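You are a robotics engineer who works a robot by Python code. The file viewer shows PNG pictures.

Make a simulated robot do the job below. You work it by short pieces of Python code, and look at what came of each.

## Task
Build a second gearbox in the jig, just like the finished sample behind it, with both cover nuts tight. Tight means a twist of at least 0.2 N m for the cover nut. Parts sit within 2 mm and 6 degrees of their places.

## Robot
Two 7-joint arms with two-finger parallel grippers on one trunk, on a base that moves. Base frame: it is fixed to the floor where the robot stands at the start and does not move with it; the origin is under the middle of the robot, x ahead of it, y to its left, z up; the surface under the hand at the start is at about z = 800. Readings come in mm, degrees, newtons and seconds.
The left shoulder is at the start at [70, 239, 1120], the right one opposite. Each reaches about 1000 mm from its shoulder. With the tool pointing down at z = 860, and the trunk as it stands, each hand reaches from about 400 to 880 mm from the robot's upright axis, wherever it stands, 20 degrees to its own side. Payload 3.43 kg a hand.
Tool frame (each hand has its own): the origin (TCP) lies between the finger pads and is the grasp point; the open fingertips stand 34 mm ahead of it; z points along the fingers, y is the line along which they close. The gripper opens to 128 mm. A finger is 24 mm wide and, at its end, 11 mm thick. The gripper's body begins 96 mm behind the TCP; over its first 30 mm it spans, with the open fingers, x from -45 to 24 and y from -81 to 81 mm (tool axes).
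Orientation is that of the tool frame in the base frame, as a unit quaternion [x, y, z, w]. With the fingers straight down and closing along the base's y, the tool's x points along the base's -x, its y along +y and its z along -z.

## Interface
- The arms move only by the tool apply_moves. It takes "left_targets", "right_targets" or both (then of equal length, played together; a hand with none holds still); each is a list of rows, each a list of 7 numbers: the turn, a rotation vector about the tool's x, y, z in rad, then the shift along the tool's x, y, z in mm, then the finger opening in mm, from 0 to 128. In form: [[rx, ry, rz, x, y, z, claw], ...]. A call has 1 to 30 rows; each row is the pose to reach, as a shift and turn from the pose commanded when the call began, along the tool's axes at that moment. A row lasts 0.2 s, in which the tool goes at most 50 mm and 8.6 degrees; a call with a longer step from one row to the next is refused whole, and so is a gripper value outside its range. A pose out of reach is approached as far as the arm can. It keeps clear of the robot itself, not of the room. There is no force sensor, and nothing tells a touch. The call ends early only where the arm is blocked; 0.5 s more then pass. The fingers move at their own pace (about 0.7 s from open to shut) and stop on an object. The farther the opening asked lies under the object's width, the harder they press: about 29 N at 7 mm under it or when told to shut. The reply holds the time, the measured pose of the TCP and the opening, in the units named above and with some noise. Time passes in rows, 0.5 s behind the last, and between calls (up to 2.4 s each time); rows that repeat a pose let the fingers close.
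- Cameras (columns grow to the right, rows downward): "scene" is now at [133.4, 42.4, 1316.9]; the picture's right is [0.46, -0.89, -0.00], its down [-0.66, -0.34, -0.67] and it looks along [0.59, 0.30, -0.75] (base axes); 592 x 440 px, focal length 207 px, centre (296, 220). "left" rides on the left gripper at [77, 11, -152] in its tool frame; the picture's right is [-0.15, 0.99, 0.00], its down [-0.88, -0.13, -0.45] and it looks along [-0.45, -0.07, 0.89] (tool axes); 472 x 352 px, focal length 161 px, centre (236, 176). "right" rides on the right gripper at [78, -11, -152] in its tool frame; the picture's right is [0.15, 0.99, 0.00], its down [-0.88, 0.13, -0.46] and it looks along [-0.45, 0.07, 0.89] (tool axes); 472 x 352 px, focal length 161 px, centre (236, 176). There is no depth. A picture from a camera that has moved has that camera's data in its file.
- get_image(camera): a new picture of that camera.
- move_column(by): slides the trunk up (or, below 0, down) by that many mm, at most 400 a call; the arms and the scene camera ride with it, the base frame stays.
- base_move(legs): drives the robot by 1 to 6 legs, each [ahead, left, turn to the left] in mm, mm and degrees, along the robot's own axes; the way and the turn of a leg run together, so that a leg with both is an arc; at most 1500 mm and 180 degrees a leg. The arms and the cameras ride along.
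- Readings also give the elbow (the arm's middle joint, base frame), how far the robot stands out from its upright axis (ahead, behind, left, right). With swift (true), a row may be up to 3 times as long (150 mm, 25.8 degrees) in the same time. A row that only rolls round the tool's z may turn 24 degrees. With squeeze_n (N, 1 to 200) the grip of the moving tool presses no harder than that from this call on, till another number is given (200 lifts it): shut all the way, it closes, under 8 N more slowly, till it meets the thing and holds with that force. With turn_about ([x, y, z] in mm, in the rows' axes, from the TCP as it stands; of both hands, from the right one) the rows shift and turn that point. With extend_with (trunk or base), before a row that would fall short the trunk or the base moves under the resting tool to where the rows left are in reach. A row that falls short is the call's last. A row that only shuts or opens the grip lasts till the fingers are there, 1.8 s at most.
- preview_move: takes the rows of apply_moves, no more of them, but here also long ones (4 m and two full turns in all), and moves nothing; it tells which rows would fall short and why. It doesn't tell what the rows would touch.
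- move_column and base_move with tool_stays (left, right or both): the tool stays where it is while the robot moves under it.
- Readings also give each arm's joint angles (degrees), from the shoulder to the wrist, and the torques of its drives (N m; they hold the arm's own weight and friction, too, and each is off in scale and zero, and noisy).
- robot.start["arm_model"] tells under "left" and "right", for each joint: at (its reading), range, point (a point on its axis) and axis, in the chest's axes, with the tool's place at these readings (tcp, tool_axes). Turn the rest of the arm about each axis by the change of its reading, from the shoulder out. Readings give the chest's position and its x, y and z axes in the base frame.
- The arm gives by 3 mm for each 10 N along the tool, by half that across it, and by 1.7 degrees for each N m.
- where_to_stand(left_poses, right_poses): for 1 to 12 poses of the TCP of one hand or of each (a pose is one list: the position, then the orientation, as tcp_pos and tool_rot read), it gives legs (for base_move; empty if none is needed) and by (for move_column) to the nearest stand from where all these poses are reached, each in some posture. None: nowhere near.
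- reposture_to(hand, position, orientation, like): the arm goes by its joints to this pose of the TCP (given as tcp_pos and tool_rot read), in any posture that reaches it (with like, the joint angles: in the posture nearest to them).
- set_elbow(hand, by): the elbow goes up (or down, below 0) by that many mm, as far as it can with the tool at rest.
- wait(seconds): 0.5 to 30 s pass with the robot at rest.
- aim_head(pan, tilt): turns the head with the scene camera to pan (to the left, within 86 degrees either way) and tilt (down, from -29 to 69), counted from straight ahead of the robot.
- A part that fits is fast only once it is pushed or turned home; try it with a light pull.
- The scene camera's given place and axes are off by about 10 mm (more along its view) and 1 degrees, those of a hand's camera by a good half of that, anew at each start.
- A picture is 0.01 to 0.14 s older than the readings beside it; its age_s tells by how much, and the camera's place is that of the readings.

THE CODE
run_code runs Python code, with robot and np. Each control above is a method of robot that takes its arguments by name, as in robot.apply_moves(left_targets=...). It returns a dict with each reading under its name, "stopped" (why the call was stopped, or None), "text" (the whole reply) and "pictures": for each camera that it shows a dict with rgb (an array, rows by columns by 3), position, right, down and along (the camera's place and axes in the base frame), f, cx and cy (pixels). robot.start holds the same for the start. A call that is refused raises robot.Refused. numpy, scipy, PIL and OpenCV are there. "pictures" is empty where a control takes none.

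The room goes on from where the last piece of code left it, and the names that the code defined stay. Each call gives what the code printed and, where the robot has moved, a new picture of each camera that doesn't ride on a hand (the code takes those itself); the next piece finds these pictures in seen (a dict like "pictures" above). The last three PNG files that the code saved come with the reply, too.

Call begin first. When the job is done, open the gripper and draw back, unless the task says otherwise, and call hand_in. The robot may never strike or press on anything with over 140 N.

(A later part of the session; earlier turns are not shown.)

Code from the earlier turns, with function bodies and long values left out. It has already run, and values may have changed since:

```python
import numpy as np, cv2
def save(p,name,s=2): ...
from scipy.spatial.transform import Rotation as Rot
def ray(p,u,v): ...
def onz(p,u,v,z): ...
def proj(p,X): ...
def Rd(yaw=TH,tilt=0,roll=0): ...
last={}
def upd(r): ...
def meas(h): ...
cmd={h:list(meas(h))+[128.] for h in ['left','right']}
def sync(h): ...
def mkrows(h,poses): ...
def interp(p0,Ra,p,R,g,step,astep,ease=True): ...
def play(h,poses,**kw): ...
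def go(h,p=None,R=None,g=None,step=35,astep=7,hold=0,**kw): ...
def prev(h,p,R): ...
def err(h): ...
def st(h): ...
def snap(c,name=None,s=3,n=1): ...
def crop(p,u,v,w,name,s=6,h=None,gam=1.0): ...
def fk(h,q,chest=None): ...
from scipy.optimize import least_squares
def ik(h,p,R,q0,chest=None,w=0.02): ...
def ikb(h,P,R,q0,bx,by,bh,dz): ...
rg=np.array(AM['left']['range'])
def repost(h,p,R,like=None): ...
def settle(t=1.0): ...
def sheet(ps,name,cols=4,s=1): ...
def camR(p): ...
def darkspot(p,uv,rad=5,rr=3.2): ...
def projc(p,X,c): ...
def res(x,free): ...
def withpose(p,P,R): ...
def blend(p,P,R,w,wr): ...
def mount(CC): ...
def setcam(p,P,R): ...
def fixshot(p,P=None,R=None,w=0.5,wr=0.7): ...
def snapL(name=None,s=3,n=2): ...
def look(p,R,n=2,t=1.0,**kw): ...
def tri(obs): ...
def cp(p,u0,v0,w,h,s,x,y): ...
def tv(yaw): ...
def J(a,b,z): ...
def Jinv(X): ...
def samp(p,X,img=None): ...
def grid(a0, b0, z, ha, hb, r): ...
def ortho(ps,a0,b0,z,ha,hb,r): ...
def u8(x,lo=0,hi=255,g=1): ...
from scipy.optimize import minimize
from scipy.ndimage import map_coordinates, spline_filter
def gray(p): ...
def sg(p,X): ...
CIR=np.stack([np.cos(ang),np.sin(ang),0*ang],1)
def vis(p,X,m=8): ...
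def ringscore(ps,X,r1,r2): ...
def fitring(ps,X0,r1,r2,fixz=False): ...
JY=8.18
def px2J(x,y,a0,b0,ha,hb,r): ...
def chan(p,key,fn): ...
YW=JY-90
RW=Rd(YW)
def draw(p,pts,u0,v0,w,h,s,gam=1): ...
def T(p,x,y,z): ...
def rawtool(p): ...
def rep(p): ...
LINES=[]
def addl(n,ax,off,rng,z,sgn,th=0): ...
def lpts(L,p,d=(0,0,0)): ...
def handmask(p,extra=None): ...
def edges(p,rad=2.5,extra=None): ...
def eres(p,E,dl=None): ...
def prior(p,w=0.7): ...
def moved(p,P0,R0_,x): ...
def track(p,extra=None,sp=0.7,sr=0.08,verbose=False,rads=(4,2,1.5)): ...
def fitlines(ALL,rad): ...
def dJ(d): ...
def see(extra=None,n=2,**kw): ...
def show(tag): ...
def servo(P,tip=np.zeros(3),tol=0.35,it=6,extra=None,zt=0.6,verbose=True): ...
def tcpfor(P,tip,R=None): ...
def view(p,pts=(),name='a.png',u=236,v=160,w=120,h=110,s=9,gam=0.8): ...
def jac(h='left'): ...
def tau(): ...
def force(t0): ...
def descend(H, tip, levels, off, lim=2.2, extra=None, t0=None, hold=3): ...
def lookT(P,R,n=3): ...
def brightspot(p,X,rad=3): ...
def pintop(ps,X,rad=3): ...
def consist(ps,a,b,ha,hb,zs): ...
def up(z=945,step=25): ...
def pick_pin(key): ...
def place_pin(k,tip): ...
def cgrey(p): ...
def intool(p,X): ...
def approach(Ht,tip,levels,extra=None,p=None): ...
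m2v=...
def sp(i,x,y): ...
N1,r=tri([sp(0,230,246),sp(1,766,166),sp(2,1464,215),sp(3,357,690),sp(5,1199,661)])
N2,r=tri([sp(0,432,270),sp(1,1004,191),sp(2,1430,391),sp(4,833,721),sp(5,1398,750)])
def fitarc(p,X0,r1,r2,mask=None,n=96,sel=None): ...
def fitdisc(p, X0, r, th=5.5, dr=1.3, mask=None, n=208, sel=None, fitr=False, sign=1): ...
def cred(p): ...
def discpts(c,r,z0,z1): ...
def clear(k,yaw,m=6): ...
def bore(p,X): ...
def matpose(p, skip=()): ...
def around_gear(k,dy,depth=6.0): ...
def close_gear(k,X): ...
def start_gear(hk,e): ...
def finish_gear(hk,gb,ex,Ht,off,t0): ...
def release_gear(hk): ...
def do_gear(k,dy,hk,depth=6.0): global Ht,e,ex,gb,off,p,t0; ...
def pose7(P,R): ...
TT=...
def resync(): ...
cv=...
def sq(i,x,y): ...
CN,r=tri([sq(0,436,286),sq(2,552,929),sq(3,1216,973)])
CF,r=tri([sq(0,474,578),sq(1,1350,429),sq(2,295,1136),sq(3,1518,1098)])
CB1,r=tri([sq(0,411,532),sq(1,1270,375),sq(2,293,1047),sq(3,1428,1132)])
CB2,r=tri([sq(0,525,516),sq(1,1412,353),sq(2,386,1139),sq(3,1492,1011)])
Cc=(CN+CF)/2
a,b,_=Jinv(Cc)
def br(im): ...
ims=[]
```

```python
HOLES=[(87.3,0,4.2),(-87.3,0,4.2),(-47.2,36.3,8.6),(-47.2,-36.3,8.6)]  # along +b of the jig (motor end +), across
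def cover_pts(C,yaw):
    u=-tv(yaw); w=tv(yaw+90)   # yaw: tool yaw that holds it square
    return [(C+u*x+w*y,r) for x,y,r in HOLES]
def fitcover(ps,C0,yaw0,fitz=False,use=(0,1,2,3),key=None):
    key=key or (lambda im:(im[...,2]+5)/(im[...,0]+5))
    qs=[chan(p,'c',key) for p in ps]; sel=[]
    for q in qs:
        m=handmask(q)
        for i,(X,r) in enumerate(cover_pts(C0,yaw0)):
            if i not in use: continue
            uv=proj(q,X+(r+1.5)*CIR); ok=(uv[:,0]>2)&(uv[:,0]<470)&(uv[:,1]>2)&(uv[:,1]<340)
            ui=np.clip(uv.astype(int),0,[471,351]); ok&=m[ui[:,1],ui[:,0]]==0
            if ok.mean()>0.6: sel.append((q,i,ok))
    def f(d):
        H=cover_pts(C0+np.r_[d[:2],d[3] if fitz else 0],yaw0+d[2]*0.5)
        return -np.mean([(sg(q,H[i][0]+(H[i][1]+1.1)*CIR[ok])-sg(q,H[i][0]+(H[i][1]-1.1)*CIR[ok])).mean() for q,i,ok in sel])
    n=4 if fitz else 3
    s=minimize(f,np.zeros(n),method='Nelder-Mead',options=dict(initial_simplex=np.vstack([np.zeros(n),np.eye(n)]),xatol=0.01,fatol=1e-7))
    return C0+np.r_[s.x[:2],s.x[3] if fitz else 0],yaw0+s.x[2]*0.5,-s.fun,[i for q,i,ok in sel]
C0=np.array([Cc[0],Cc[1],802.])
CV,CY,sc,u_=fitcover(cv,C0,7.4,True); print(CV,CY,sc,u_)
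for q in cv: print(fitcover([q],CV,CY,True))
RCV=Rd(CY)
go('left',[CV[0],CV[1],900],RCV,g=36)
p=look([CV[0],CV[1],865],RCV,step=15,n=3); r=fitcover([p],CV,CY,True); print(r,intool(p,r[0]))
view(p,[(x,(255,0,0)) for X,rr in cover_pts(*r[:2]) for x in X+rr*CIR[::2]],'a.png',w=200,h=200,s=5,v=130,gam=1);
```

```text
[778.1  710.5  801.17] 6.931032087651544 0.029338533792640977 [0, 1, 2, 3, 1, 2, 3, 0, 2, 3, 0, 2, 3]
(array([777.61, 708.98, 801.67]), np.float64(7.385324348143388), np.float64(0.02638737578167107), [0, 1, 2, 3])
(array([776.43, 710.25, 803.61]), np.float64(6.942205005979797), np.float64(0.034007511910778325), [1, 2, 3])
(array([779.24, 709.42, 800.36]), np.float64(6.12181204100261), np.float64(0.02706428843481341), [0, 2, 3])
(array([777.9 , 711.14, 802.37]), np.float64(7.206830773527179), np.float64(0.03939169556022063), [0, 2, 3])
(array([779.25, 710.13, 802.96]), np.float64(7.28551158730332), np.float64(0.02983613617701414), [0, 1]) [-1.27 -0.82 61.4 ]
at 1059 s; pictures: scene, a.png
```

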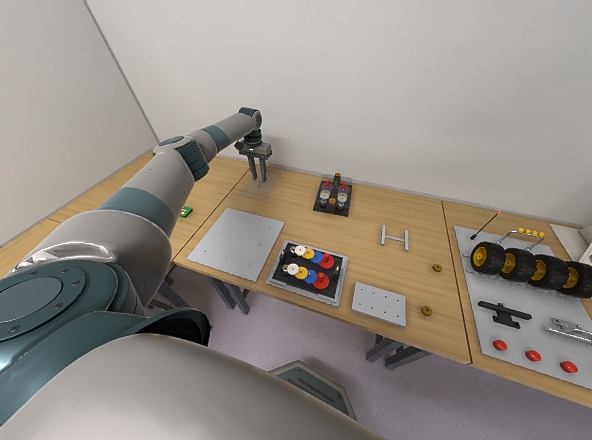

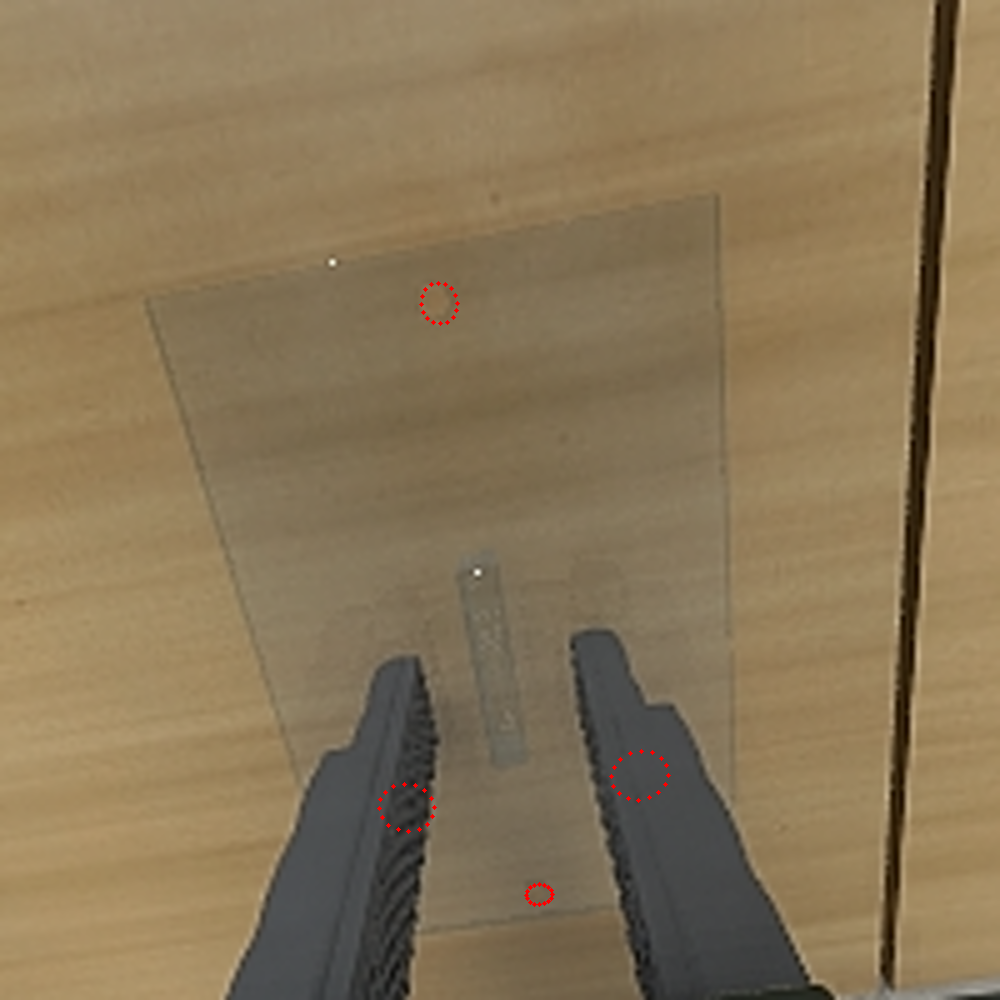

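```python
HOLES=[(87.3,0,3.7),(-87.3,0,3.7),(-47.2,36.3,8.4),(-47.2,-36.3,8.4)]
CY=7.25; RCV=Rd(CY); CV=np.array([778.6,710.0,802.])
p=look([CV[0],CV[1],840.8],RCV,step=8,n=4); r=fitcover([p],CV,CY,False); print(r,intool(p,r[0])); st('left')
go('left',g=18,hold=2); go('left',g=13,hold=1); go('left',g=0,hold=5); st('left')
pc0=snapL(n=6); r=fitcover([pc0],CV,CY,False); print(r,intool(pc0,r[0]))
go('left',cmd['left'][0]+[0,0,20],step=4,hold=4); st('left')
pc1=snapL(n=6)
i0=view(pc0,[(x,(255,0,0)) for X,rr in cover_pts(*r[:2]) for x in X+rr*CIR[::2]],None,w=180,h=200,s=5,v=130,gam=1)
i1=view(pc1,[],None,w=180,h=200,s=5,v=130,gam=1); sheet([i0,i1],'a.png',2)
```

```text
(array([778.67, 710.41, 802.  ]), np.float64(7.338998867186254), np.float64(0.0497743292219583), [0]) [ 0.09 -0.13 39.33]
left p [780.3 710.9 842.1] err [1.7 0.9 1.3] [-0.12  0.11 -0.37] g 35.5 q [72.8, 40.7, -72.8, 38.9, 77.5, -83.4, 4.0] t 1061.2
left p [778.4 709.1 839.9] err [-0.2 -0.9 -0.9] [-0.13  0.22  0.09] g 9.0 q [72.7, 40.6, -72.8, 39.0, 77.4, -83.4, 4.5] t 1064.5
(array([779.57, 711.1 , 802.  ]), np.float64(6.552117073867299), np.float64(0.05776031060188257), [0]) [-1.06  1.12 38.55]
left p [779.4 710.5 860.3] err [ 0.8  0.5 -0.5] [-0.12  0.11  0.09] g 9.0 q [73.9, 41.9, -72.4, 41.7, 77.1, -85.5, 6.0] t 1066.4
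at 1066 s; pictures: scene, a.png
```

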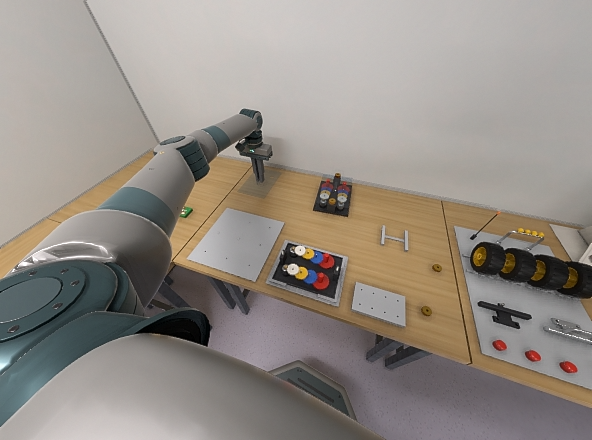

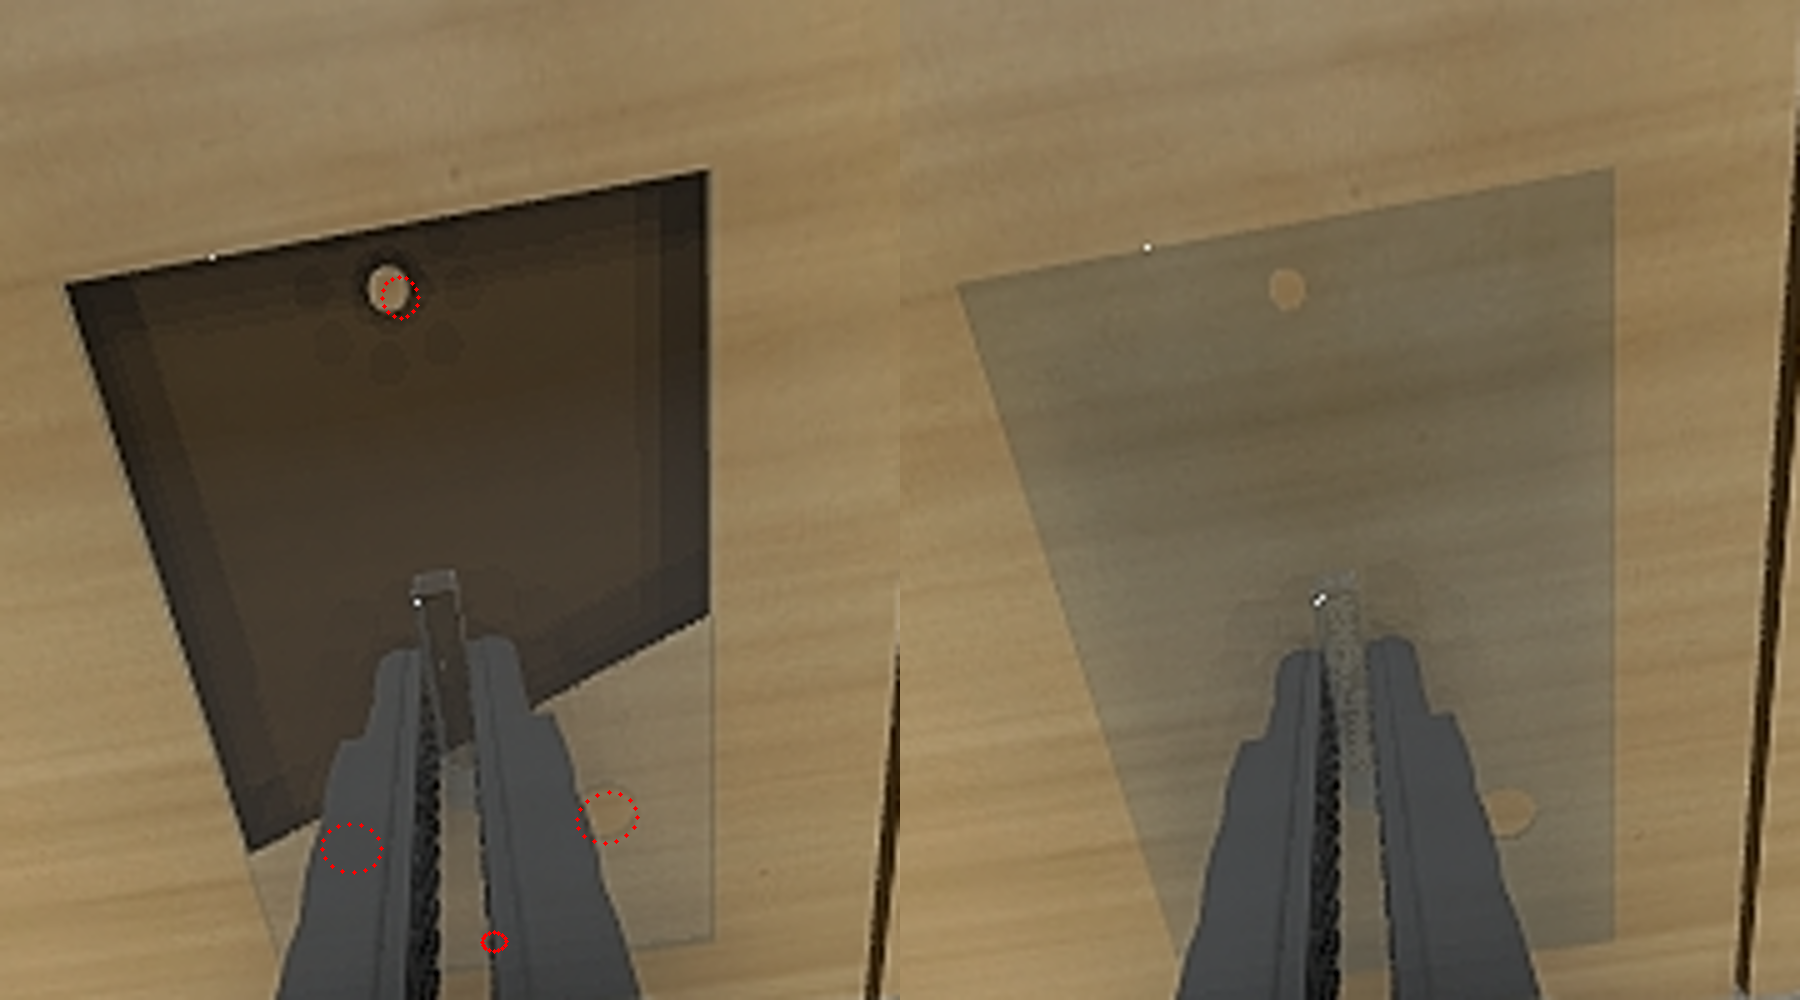

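```python
def cover_model(x):
    # x: cx,cy,cz,yaw,tilt_y,tilt_x,Lh,Wh,r_small,r_big (tool frame) -> points, inward(glass side) normals
    Rm=Rot.from_euler('zyx',[x[3],x[4],x[5]],degrees=True).as_matrix(); P=[];N=[];G=[]
    L,W=x[6],x[7]
    for s_ in (1,-1):
        t=np.linspace(-0.95,0.95,50); P+=[np.c_[t*L,t*0+s_*W,t*0]]; N+=[np.tile([0,-s_,0],(50,1))]; G+=[np.full(50,s_+1)]
        t=np.linspace(-0.95,0.95,34); P+=[np.c_[t*0+s_*L,t*W,t*0]]; N+=[np.tile([-s_,0,0],(34,1))]; G+=[np.full(34,s_+2)]
    for i,(hx,hy,_) in enumerate(HOLES):
        P+=[np.array([hx,hy,0])+(x[8] if i<2 else x[9])*CIR]; N+=[CIR]; G+=[np.full(32,4+i)]
    return np.vstack(P)@Rm.T+x[:3],np.vstack(N)@Rm.T,np.concatenate(G)
def toolcam(): return setcam(dict(f=160.6,cx=236.,cy=176.),np.zeros(3),np.eye(3))
def fit_held_cover(p,x0,sig,key=None,thr=0.02):
    tc=toolcam(); key=key or (lambda im:(im[...,2]+5)/(im[...,0]+5))
    spc=spline_filter(key(p['rgb'].astype(float)),3); m=handmask(p); m[215:228]=m[214]; x=np.array(x0,float)
    for rad in (3,1.5,1.5):
        P,N,G=cover_model(x); uv=proj(tc,P); nn=proj(tc,P+N*0.5)-uv
        tt=proj(tc,P+np.cross(N,[0,0,1])*0.5)-uv; tt/=np.linalg.norm(tt,axis=1,keepdims=True); n2=np.c_[-tt[:,1],tt[:,0]]; nn=n2*np.sign((n2*nn).sum(1))[:,None]
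        ui=np.clip(uv.astype(int),0,[471,351]); ok=m[ui[:,1],ui[:,0]]==0
        s=np.arange(-rad-1,rad+1.01,0.25); Q=uv[:,None]+nn[:,None]*s[None,:,None]-0.5
        pr=map_coordinates(spc,[Q[...,1],Q[...,0]],order=3,prefilter=False,mode='nearest'); g=pr[:,8:]-pr[:,:-8]; sc=s[4:-4]
        w=np.clip(g-0.5*g.max(1,keepdims=True),0,None); d=(w*sc).sum(1)/np.maximum(w.sum(1),1e-9); ok&=g.max(1)>thr
        ob=uv+nn*d[:,None]
        f=lambda y:np.r_[((proj(tc,cover_model(y)[0])-ob)*nn).sum(1)[ok]/0.5,(y-x0)/sig]
        S=least_squares(f,x,loss='soft_l1'); x=S.x
    print('n per group',np.bincount(G[ok],minlength=8),'med',np.median(abs(S.fun[:ok.sum()]))*0.5,'sd',np.sqrt(np.diag(np.linalg.inv(S.jac.T@S.jac))))
    return x
x0=np.array([0,0,38.9,0,0,0,98,65,3.7,8.4]); sig=np.array([3,1,0.7,1,0.5,0.2,4,4,1,1])
xc=fit_held_cover(pc1,x0,sig); print(xc)
xc=fit_held_cover(pc1,xc*[1,1,0,1,0,0,1,1,1,1]+[0,0,38.9,0,0,0,0,0,0,0],sig); print(xc)
xc2=fit_held_cover(pc1,xc,sig*[1,1,5,1,6,1,1,1,1,1]); print(xc2)
view(pc1,[(T(pc1,*x),(255,0,0)) for x in cover_model(xc)[0][::2]],'a.png',w=180,h=200,s=7,v=130,gam=1);
```

```text
n per group [37  0 48 34 32  0  0  0] med 0.1286160439237351 sd [0.13 0.12 0.7  0.07 0.26 0.19 0.15 0.26 0.09 1.  ]
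[ 0.78  0.02 38.89 -0.09 -0.39  0.05 97.52 66.19  2.6   8.4 ]
n per group [37  0 48 34 32  0  0  0] med 0.134488655166781 sd [0.13 0.11 0.7  0.07 0.25 0.19 0.16 0.26 0.09 1.  ]
[ 0.78  0.02 38.9  -0.08 -0.29  0.03 97.51 66.2   2.59  8.4 ]
n per group [37  0 48 34 32  0  0  0] med 0.13259336114678058 sd [0.17 0.21 3.28 0.07 0.27 0.19 0.23 1.15 0.1  1.  ]
[ 0.79  0.02 38.92 -0.08 -0.39  0.06 97.52 66.22  2.6   8.4 ]
at 1066 s; pictures: a.png
```

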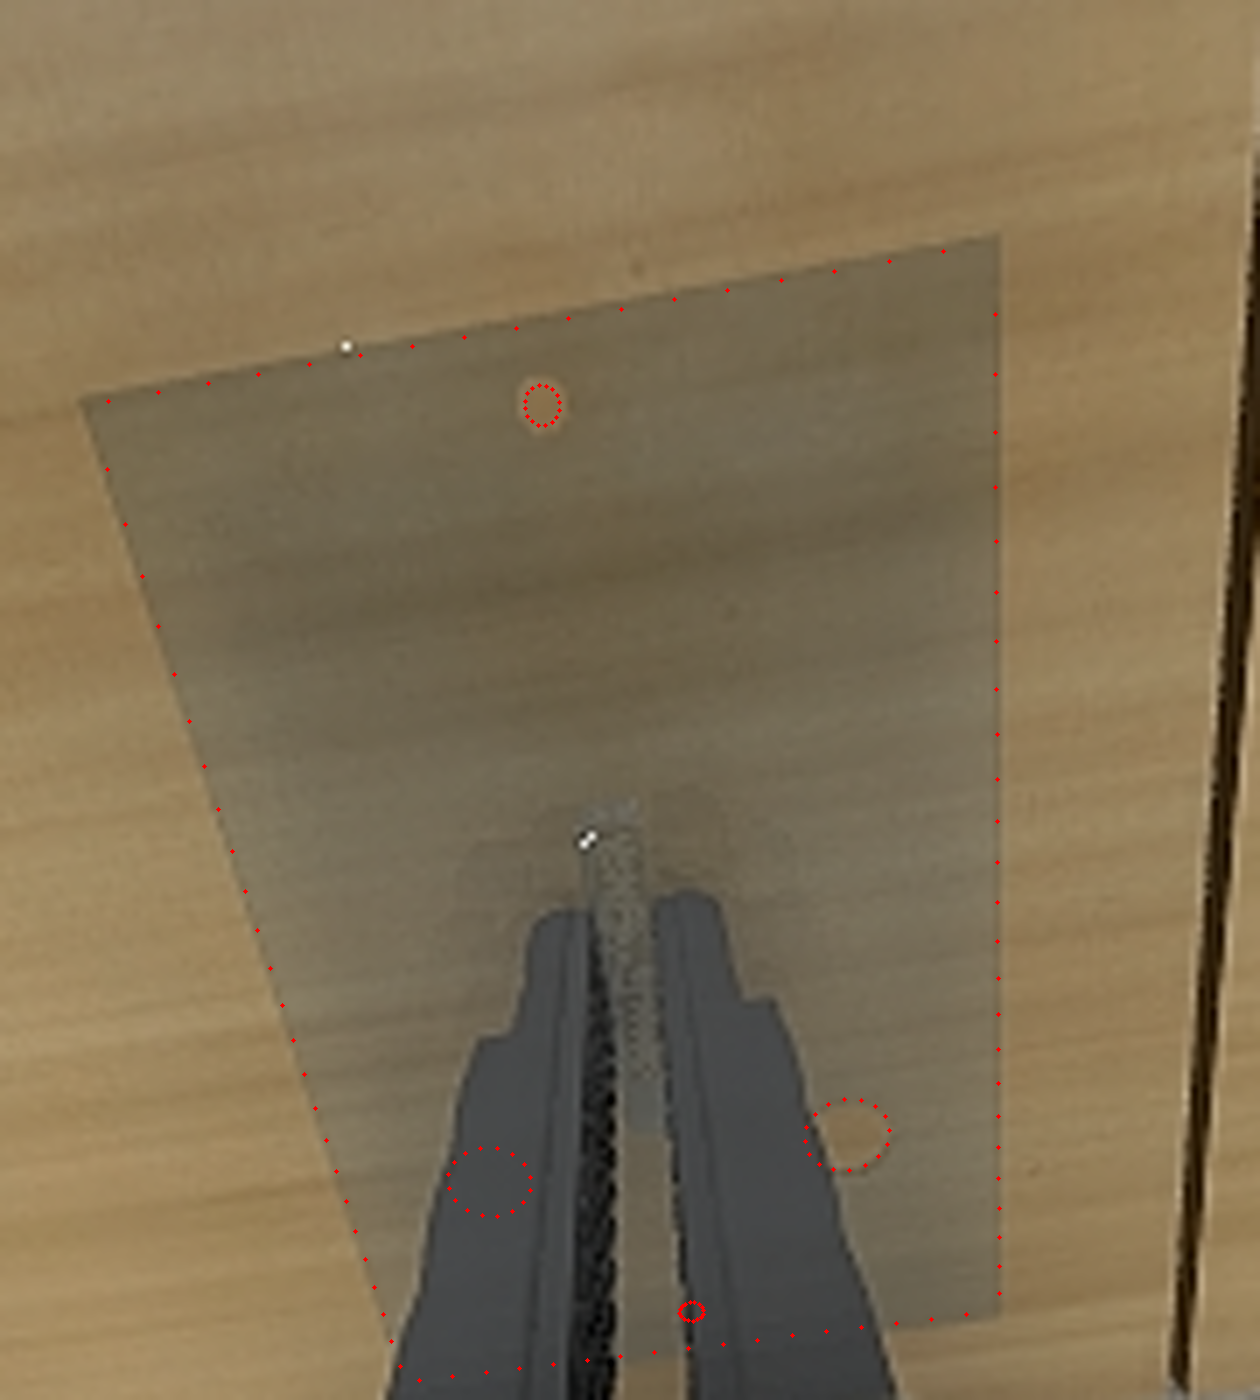

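```python
go('left',[760,700,985],step=15)
go('left',[620,600,1000],Rd(JY),step=20,astep=4)
r=upd(robot.base_move(legs=[[-40,-168,0]])); print(r['stopped'],last['robot x, y, heading']); settle(1.0)
sync('left'); sync('right'); st('left')
r=repost('left',[580,430,1000],Rd(JY),last['left_joint angles']); st('left')
cb=np.array([0.78,0.05,38.9+1.5])
go('left',tcpfor(J(0.2,0,925),cb,RW),RW,step=20,astep=4,hold=3)
go('left',tcpfor(J(0.2,0,895),cb,RW),RW,step=10,hold=4); st('left')
p=see(n=3,verbose=True,sp=2,sr=0.2)
STUD=[J(0.2,87.3,868),J(0.1,-87.3,868)]
pts=[(T(p,*x),(255,0,0)) for x in cover_model(xc)[0][::2]]+[(x,(0,255,0)) for x in STUD]
for li,idx,uv,nn in p['E']: pts+=[(x,(0,255,255)) for x in lpts(LINES[li],p)[0][idx]]
view(p,pts,'a.png',w=200,h=220,s=6,v=130,gam=0.8);
```

```text
None [-2.2, 1.3, -0.0]
left p [ 578.4  433.6 1001.4] err [0. 0. 0.] [0. 0. 0.] g 9.0 q [78.0, 62.8, -69.6, 101.2, 86.2, -100.4, 45.5] t 1074.2
left p [ 580.1  430.6 1000.2] err [0.1 0.6 0.2] [0.11 0.01 0.2 ] g 9.0 q [75.4, 62.1, -66.7, 101.2, 85.0, -101.3, 45.7] t 1075.0
left p [478.  329.  935.7] err [-1.27  0.63  0.3 ] [-0.09  0.08  0.01] g 9.0 q [67.8, 62.5, -70.5, 125.2, 81.5, -95.4, -21.2] t 1081.8
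538 P-cmd [ 0.24  0.56 -0.16] rot [-0.1   0.09  0.03] dprior [ 0.94  0.22 -0.29] sd [0.45 0.35 0.26] n 219 med 0.10
at 1082 s; pictures: scene, a.png
```

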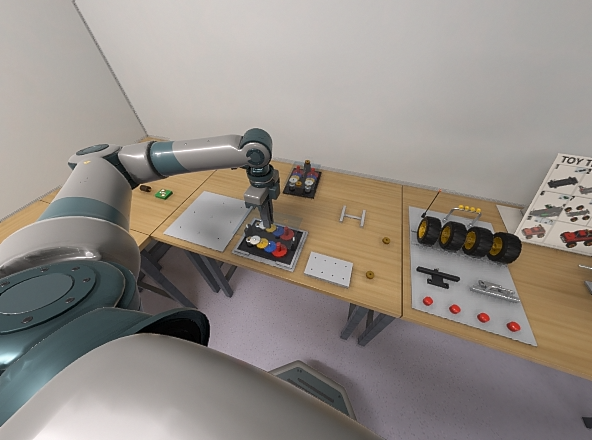

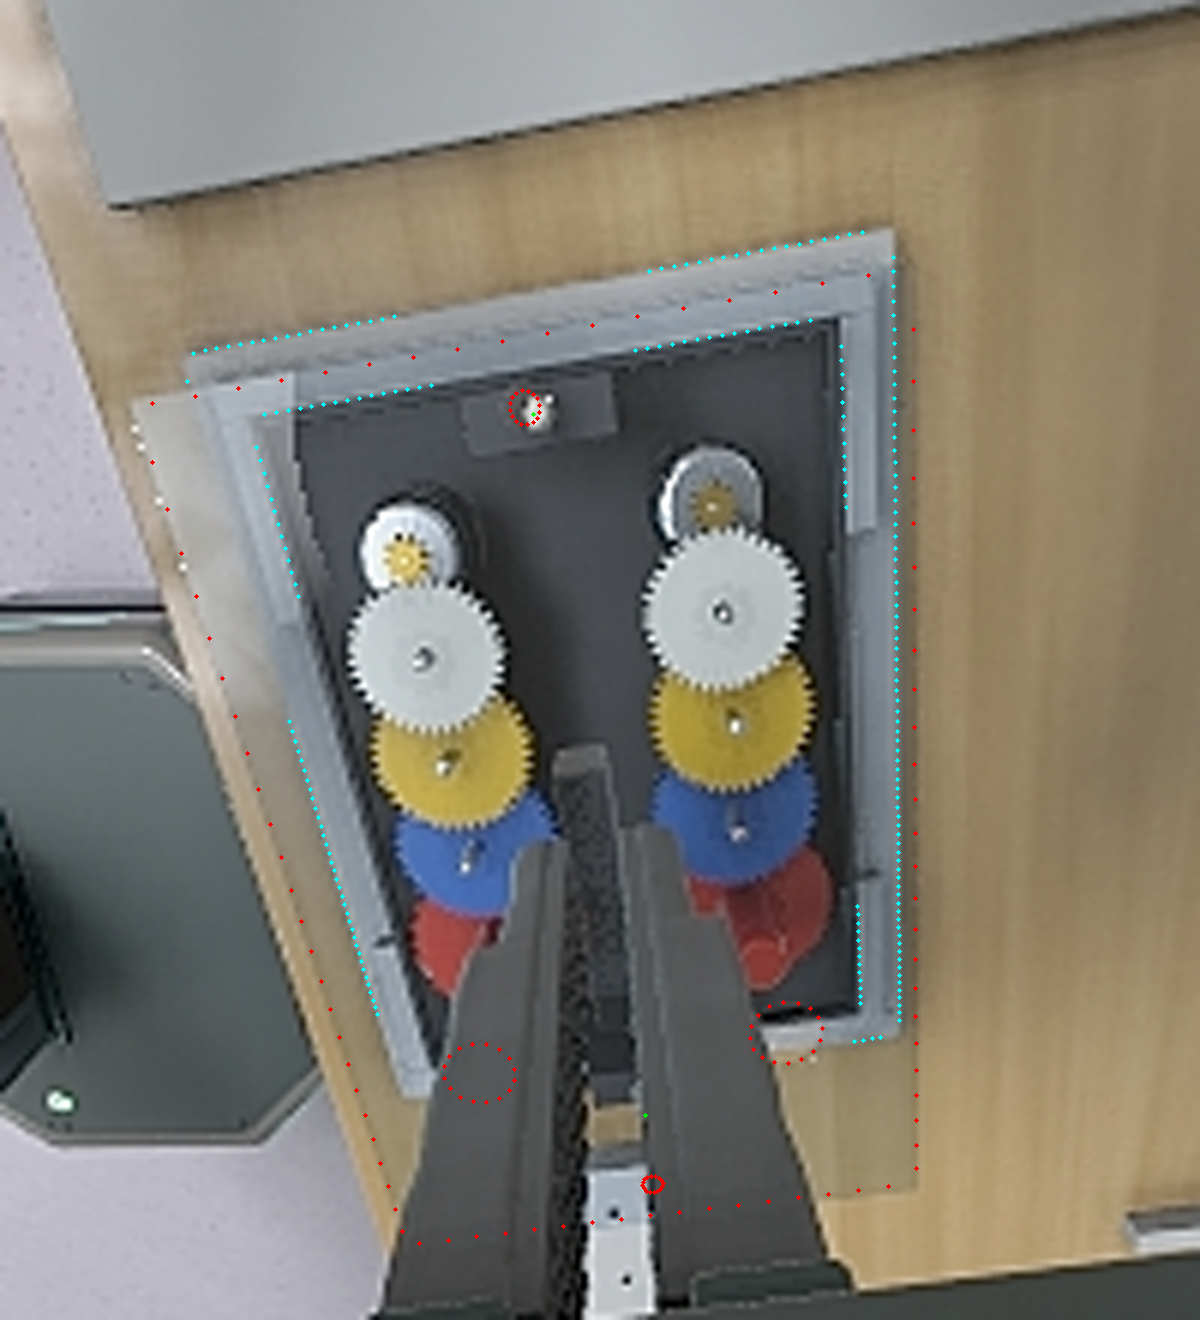

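```python
RCP=Rd(YW-0.08*0)
Ht=J(0.15,0,868)
def cover_state(p):
    Rm=Rot.from_euler('zyx',xc[3:6],degrees=True).as_matrix()
    return [dJ(T(p,*(xc[:3]+Rm@np.array([s*87.3,0,1.5])))-X) for s,X in zip((1,-1),STUD)]
off,t0,p=approach(Ht,cb,[18,10,6,3.5],None,p)
print(cover_state(p))
p=see(n=4)
def cview(p):
    pts=[(T(p,*x),(255,0,0)) for x in cover_model(xc*[1,1,1,1,1,1,1,1,0,1]+[0,0,0,0,0,0,1,1,3.7,0])[0][::2]]+[(x,(0,255,0)) for x in STUD[0]+2.2*CIR[::4]]
    u,v=proj(p,STUD[0])
    return [view(p,pts,None,u=int(u),v=int(v),w=40,h=40,s=15),view(p,[],None,u=int(u),v=int(v),w=40,h=40,s=15),cv2.resize(view(p,pts,None,w=200,h=200,s=5,v=130),(600,600),interpolation=cv2.INTER_AREA)]
sheet(cview(p),'a.png',3)
```

```text
hover [-0.33 -0.23  3.77]
[array([-0.49, -0.24,  3.25]), array([-0.23, -0.24,  4.3 ])]
at 1087 s; pictures: scene, a.png
```

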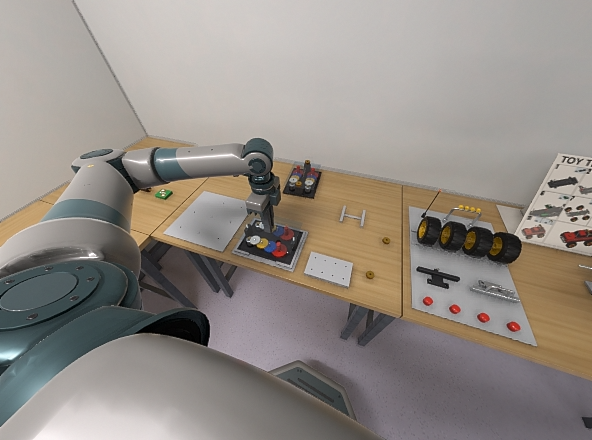

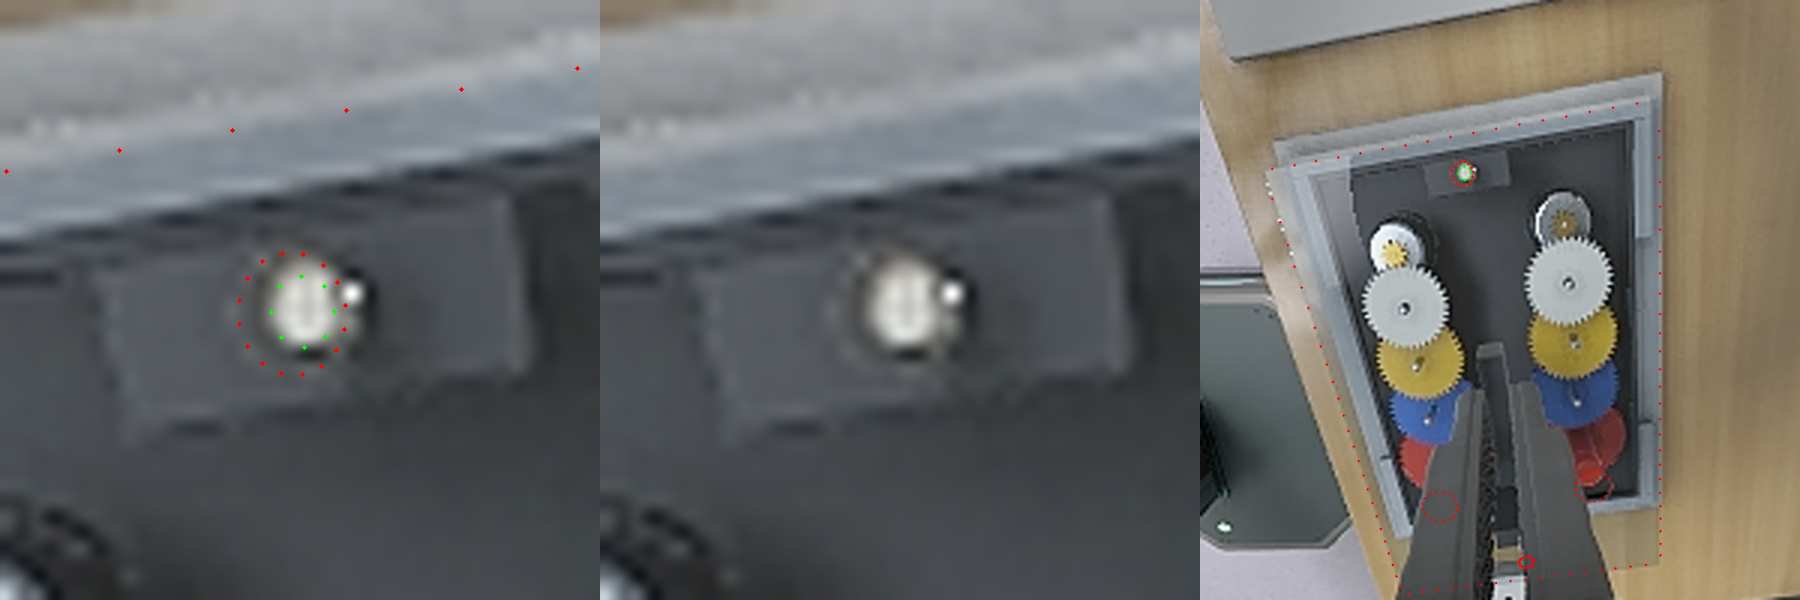

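```python
Ht=J(0.3,0.2,868)
p,ok=descend(Ht,cb,[2,0.5,-1,-2.5,-4,-5.5],off,t0=t0,lim=1.6)
print(cover_state(p)); p=see(n=4)
sheet(cview(p),'a.png',3)
```

```text
dz 2.0 real [-0.54 -0.75  2.12] lag 0.12 rot [-0.09  0.06  0.  ] g 9.0 F [-0.5  0.2  0.5]
  dz 0.5 real [-0.88 -0.46  1.11] lag 0.61 rot [-0.06  0.04 -0.  ] g 9.0 F [-0.5  0.   0.3]
  dz -1.0 real [-0.6 -0.8 -0.9] lag 0.10 rot [ 0.05  0.06 -0.09] g 9.0 F [0.2 0.2 0.4]
  dz -2.5 real [-0.61 -0.64 -1.9 ] lag 0.60 rot [-0.06 -0.01 -0.14] g 9.0 F [ 1.2  0.3 -0. ]
  dz -4.0 real [-0.58 -0.68 -3.71] lag 0.29 rot [-0.05 -0.   -0.06] g 9.0 F [0.6 0.5 1.1]
  dz -5.5 real [-0.52 -0.68 -5.03] lag 0.47 rot [-0.11  0.02 -0.06] g 9.0 F [0.7 0.2 0.1]
[array([-0.49, -0.49, -5.63]), array([-0.32, -0.48, -4.44])]
at 1092 s; pictures: scene, a.png
```

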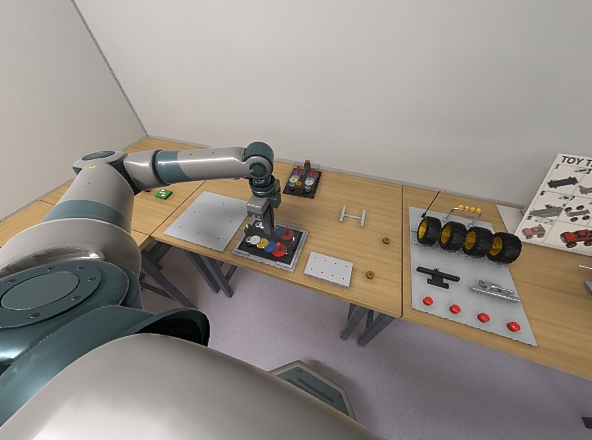

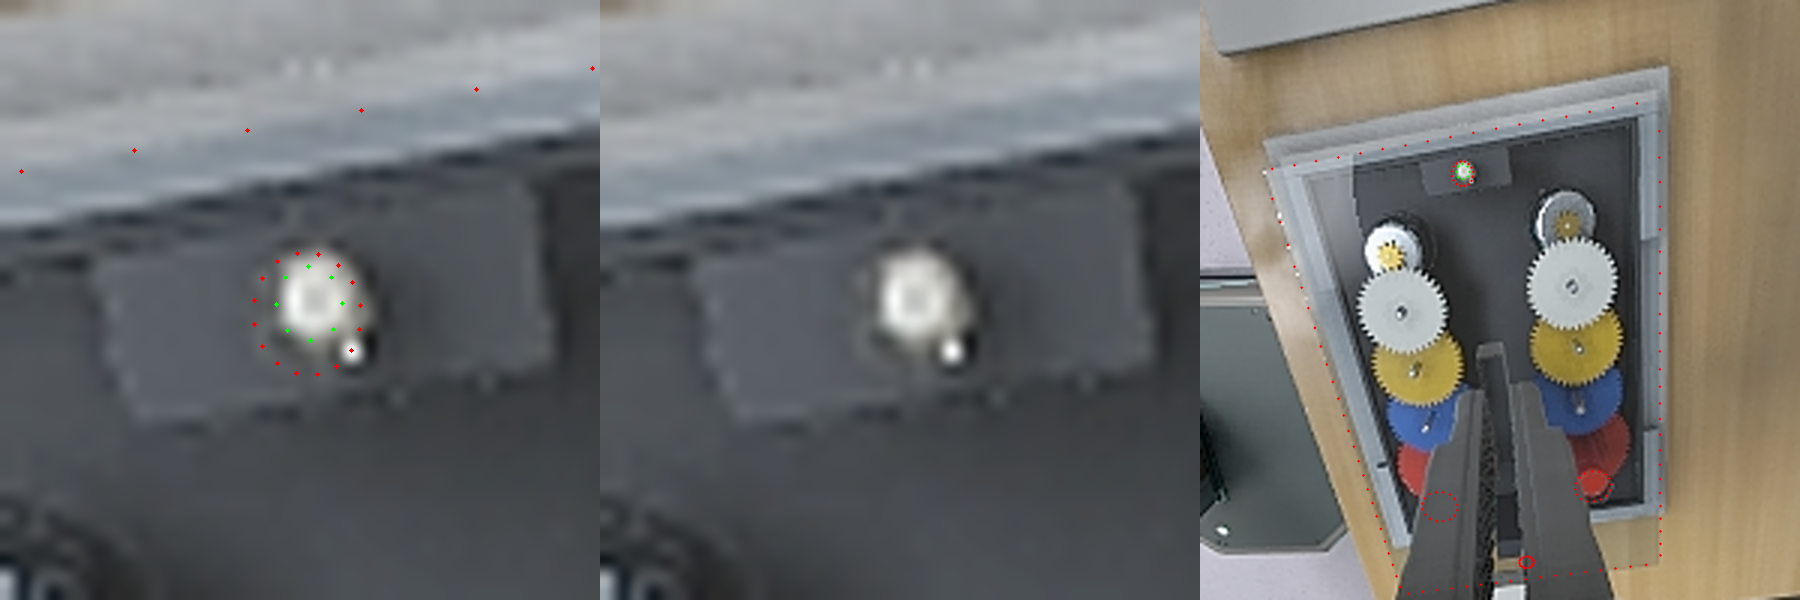

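```python
off=off+0.35*tv(JY)+0.45*tv(JY+90)
p,ok=descend(Ht,cb,[-7,-8.5,-10,-12,-14,-15.5,-17,-18.5],off,t0=t0,lim=2.2)
print(cover_state(p),T(p,*cb)[2]); p=see(n=4)
sheet(cview(p),'a.png',3)
```

```text
dz -7.0 real [-0.68 -0.36 -6.99] lag 0.01 rot [-0.03 -0.01 -0.13] g 9.0 F [ 0.7 -0.2  1.2]
  dz -8.5 real [-0.6   0.04 -8.02] lag 0.48 rot [-0.03  0.02 -0.1 ] g 9.0 F [1.2 0.1 1.5]
  dz -10.0 real [ -0.61  -0.36 -10.23] lag -0.23 rot [-0.08  0.04 -0.08] g 9.0 F [0.4 0.6 0.7]
  dz -12.0 real [ -0.62  -0.21 -12.18] lag -0.18 rot [-0.11  0.05 -0.12] g 9.0 F [ 1.1  0.3 -1.2]
  dz -14.0 real [ -0.76  -0.16 -14.01] lag -0.01 rot [-0.06  0.02 -0.09] g 9.0 F [0.9 0.3 0.8]
  dz -15.5 real [ -0.44   0.48 -14.45] lag 1.05 rot [0.07 0.05 0.04] g 9.0 F [-0.6  1.8  3.7]
  dz -17.0 real [ -0.38   0.33 -14.53] lag 2.47 rot [0.04 0.   0.03] g 9.0 F [-0.3  1.8  4.8]
[array([ -0.47,   0.53, -14.91]), array([ -0.05,   0.53, -14.15])] 853.471121837602
at 1098 s; pictures: scene, a.png
```

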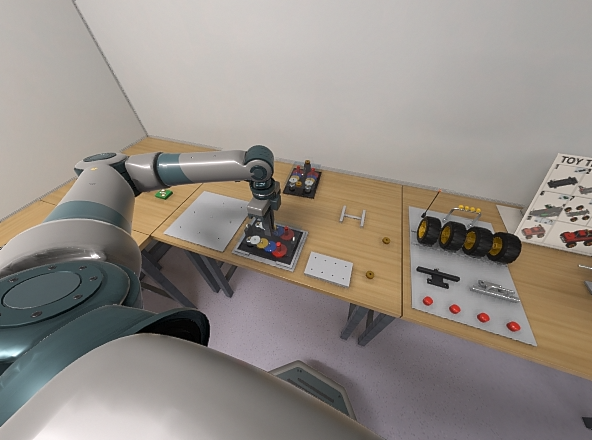

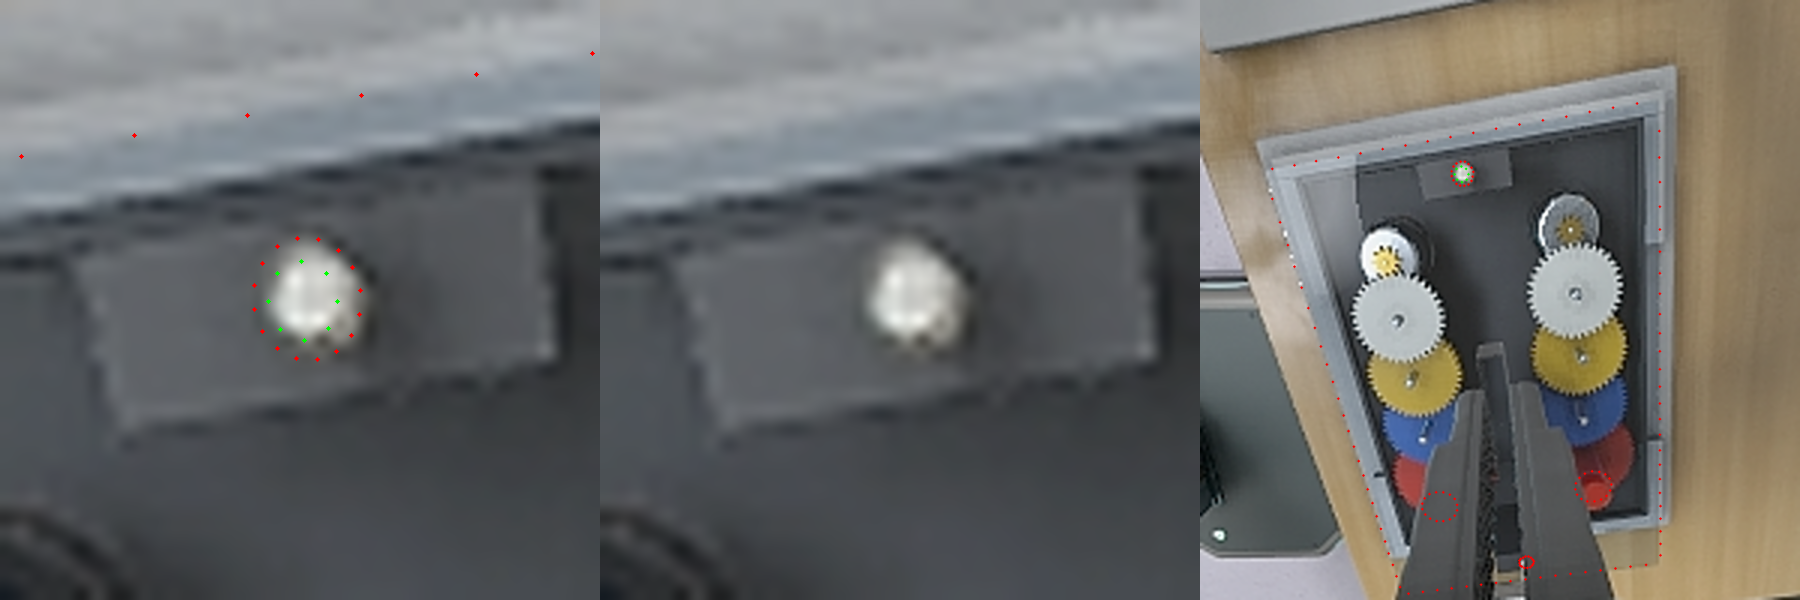

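```python
go('left',cmd['left'][0]+[0,0,2],hold=2); go('left',g=24,hold=4)
go('left',cmd['left'][0]+[0,0,30],step=8); up(950)
go('left',[520,60,940],RW,g=90)
nv=[look([510,-25,890],Rd(YW,0),n=3),look([512,-50,915],Rd(YW,35),n=3),look([545,-15,900],Rd(JY,15),n=3),look([575,-10,890],Rd(JY,50),n=3),look([700,-30,905],Rd(JY,25),n=3),look([680,-20,915],Rd(JY+50,10),n=3),look([668,-35,915],Rd(YW+10,0),n=3)]
ims=[]
for X in (N1,N2):
    for q in nv:
        u,v=proj(q,X)
        if 30<u<440 and 20<v<210: ims.append(view(q,[],None,u=int(u),v=max(25,int(v)),w=50,h=50,s=7,gam=0.8))
sheet(ims,'a.png',5)
```

```text
at 1128 s; pictures: scene, a.png
```

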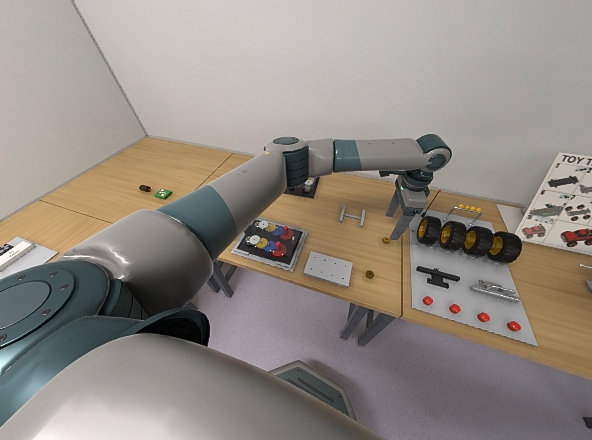

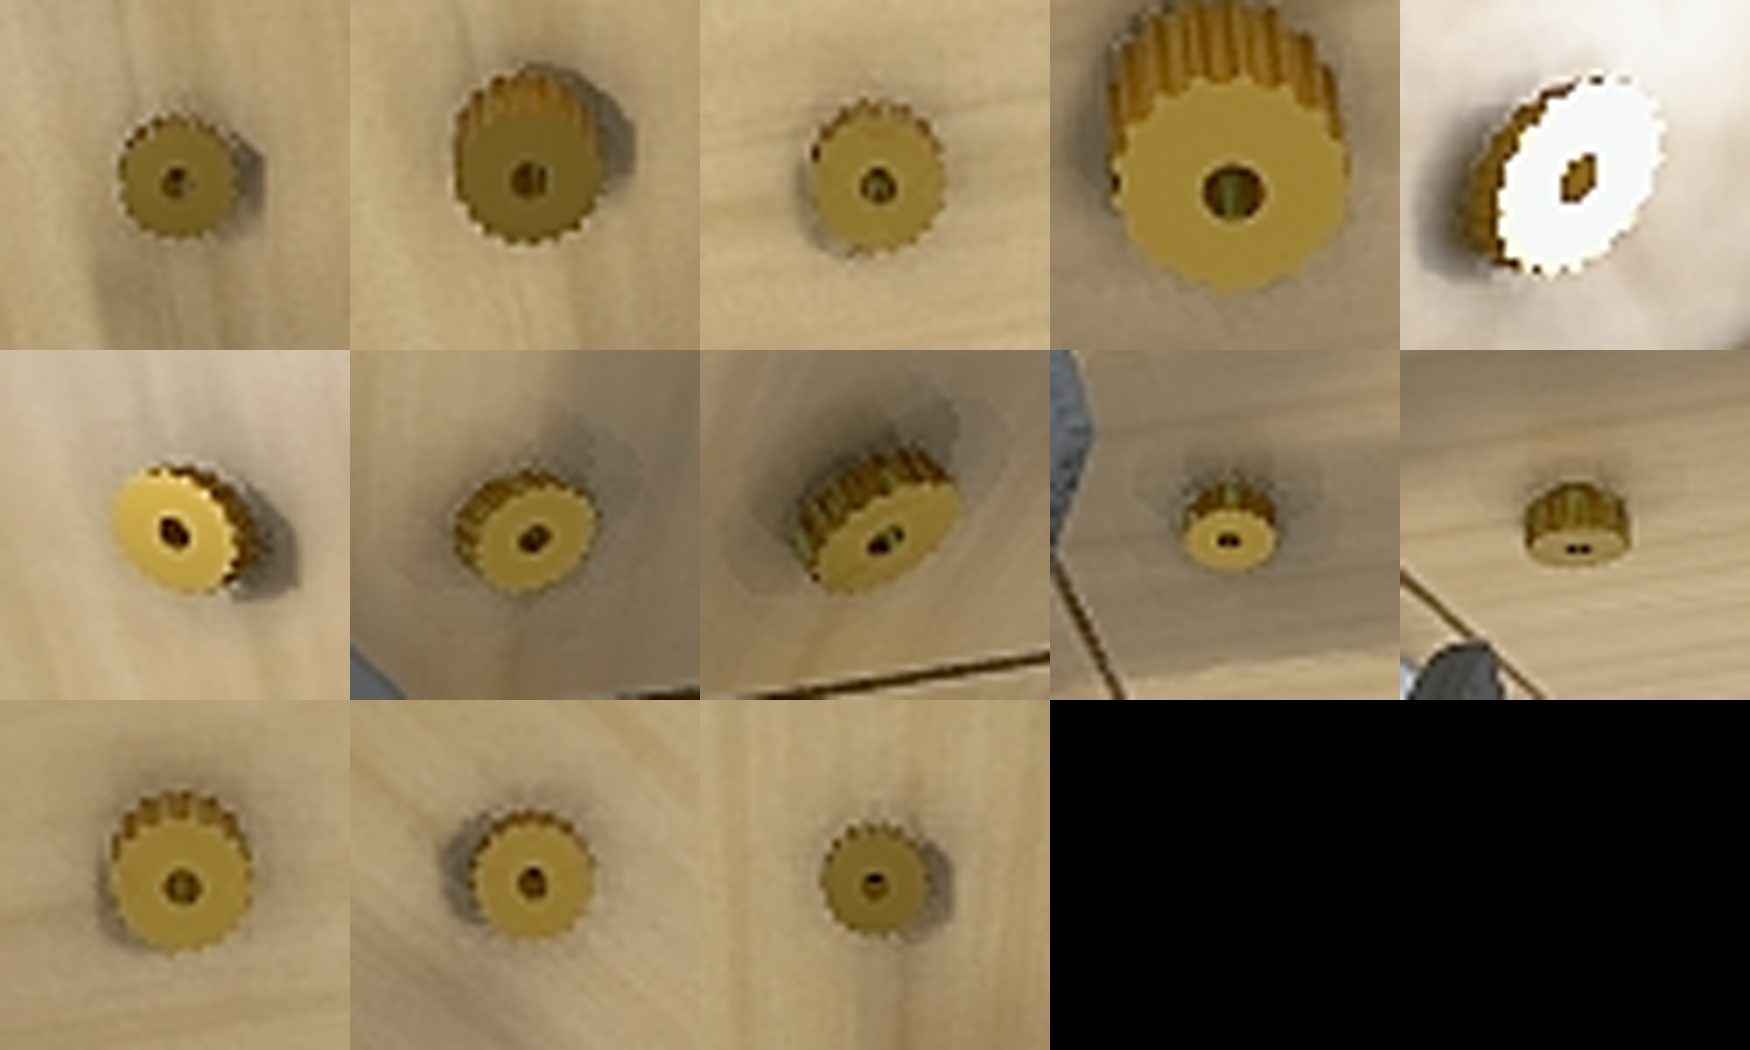

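```python
def cmax(p): return chan(p,'m',lambda im:np.log(im[...,:2].mean(2)+30))
for nm,X in (('N1',N1),('N2',N2)):
    qs=[cmax(q) for q in nv+m2v if vis(q,X,15)]
    Y,sc=fitring(qs,np.array([X[0],X[1],813]),2.3,4.3); print(nm,Y,sc,len(qs)); globals()[nm]=Y
ims=[]
for X in (N1,N2):
    a,b,_=Jinv(X)
    ims+=[u8(ortho([q for q in nv+m2v if vis(q,X,15)],a,b,z,18,18,0.12),20,220) for z in [801,810,812,814,816]]
sheet(ims,'b.png',5)
def nuthole(p,X): return fitring([cmax(p)],X,2.3,4.3,fixz=True)
def around_nut(X,R,depth=11.0):
    go('left',[X[0],X[1],925],R,g=42)
    p=look([X[0],X[1],862],R,step=20,t=0.5)
    W,sc=nuthole(p,X); e=intool(p,W); print('above',e,round(sc,2)); assert np.hypot(*e[:2])<4 and sc>0.2
    P=cmd['left'][0]+R@np.r_[e[:2]*0.7,0]; P[2]=X[2]-depth+34+0.7
    p=look(P,R,step=8,t=0.5)
    for i in range(5):
        W,sc=nuthole(p,X); e=intool(p,W); print('around',e,round(sc,2))
        d=np.r_[e[:2],e[2]-(34-depth)]
        if abs(d[0])<0.45 and abs(d[1])<0.7 and abs(d[2])<0.8 or i==4: break
        d=d*0.8; d=d*max(1,0.8/np.linalg.norm(d))
        p=look(cmd['left'][0]+R@d,R,t=0.5)
    return p,e
N1[2]=N2[2]=(N1[2]+N2[2])/2
p,e=around_nut(N1,RW,depth=min(11,N1[2]-803))
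view(p,[(x,(0,255,0)) for x in T(p,*e)+13*CIR],'a.png',w=80,h=80,s=9,v=165);
```

```text
N1 [506.78 -20.45 814.7 ] 0.7588868407322816 11
N2 [667.65 -40.62 814.83] 0.6378169219888989 13
above [ 1.91 -0.59 47.43] 0.36
around [-1.34  1.43 23.9 ] 0.32
around [-1.02 -1.09 23.06] 0.19
around [ 0.49  1.07 22.91] 0.24
around [ 0.65  0.15 22.97] 0.26
around [-1.15  0.19 23.28] 0.18
at 1137 s; pictures: scene, b.png, a.png
```

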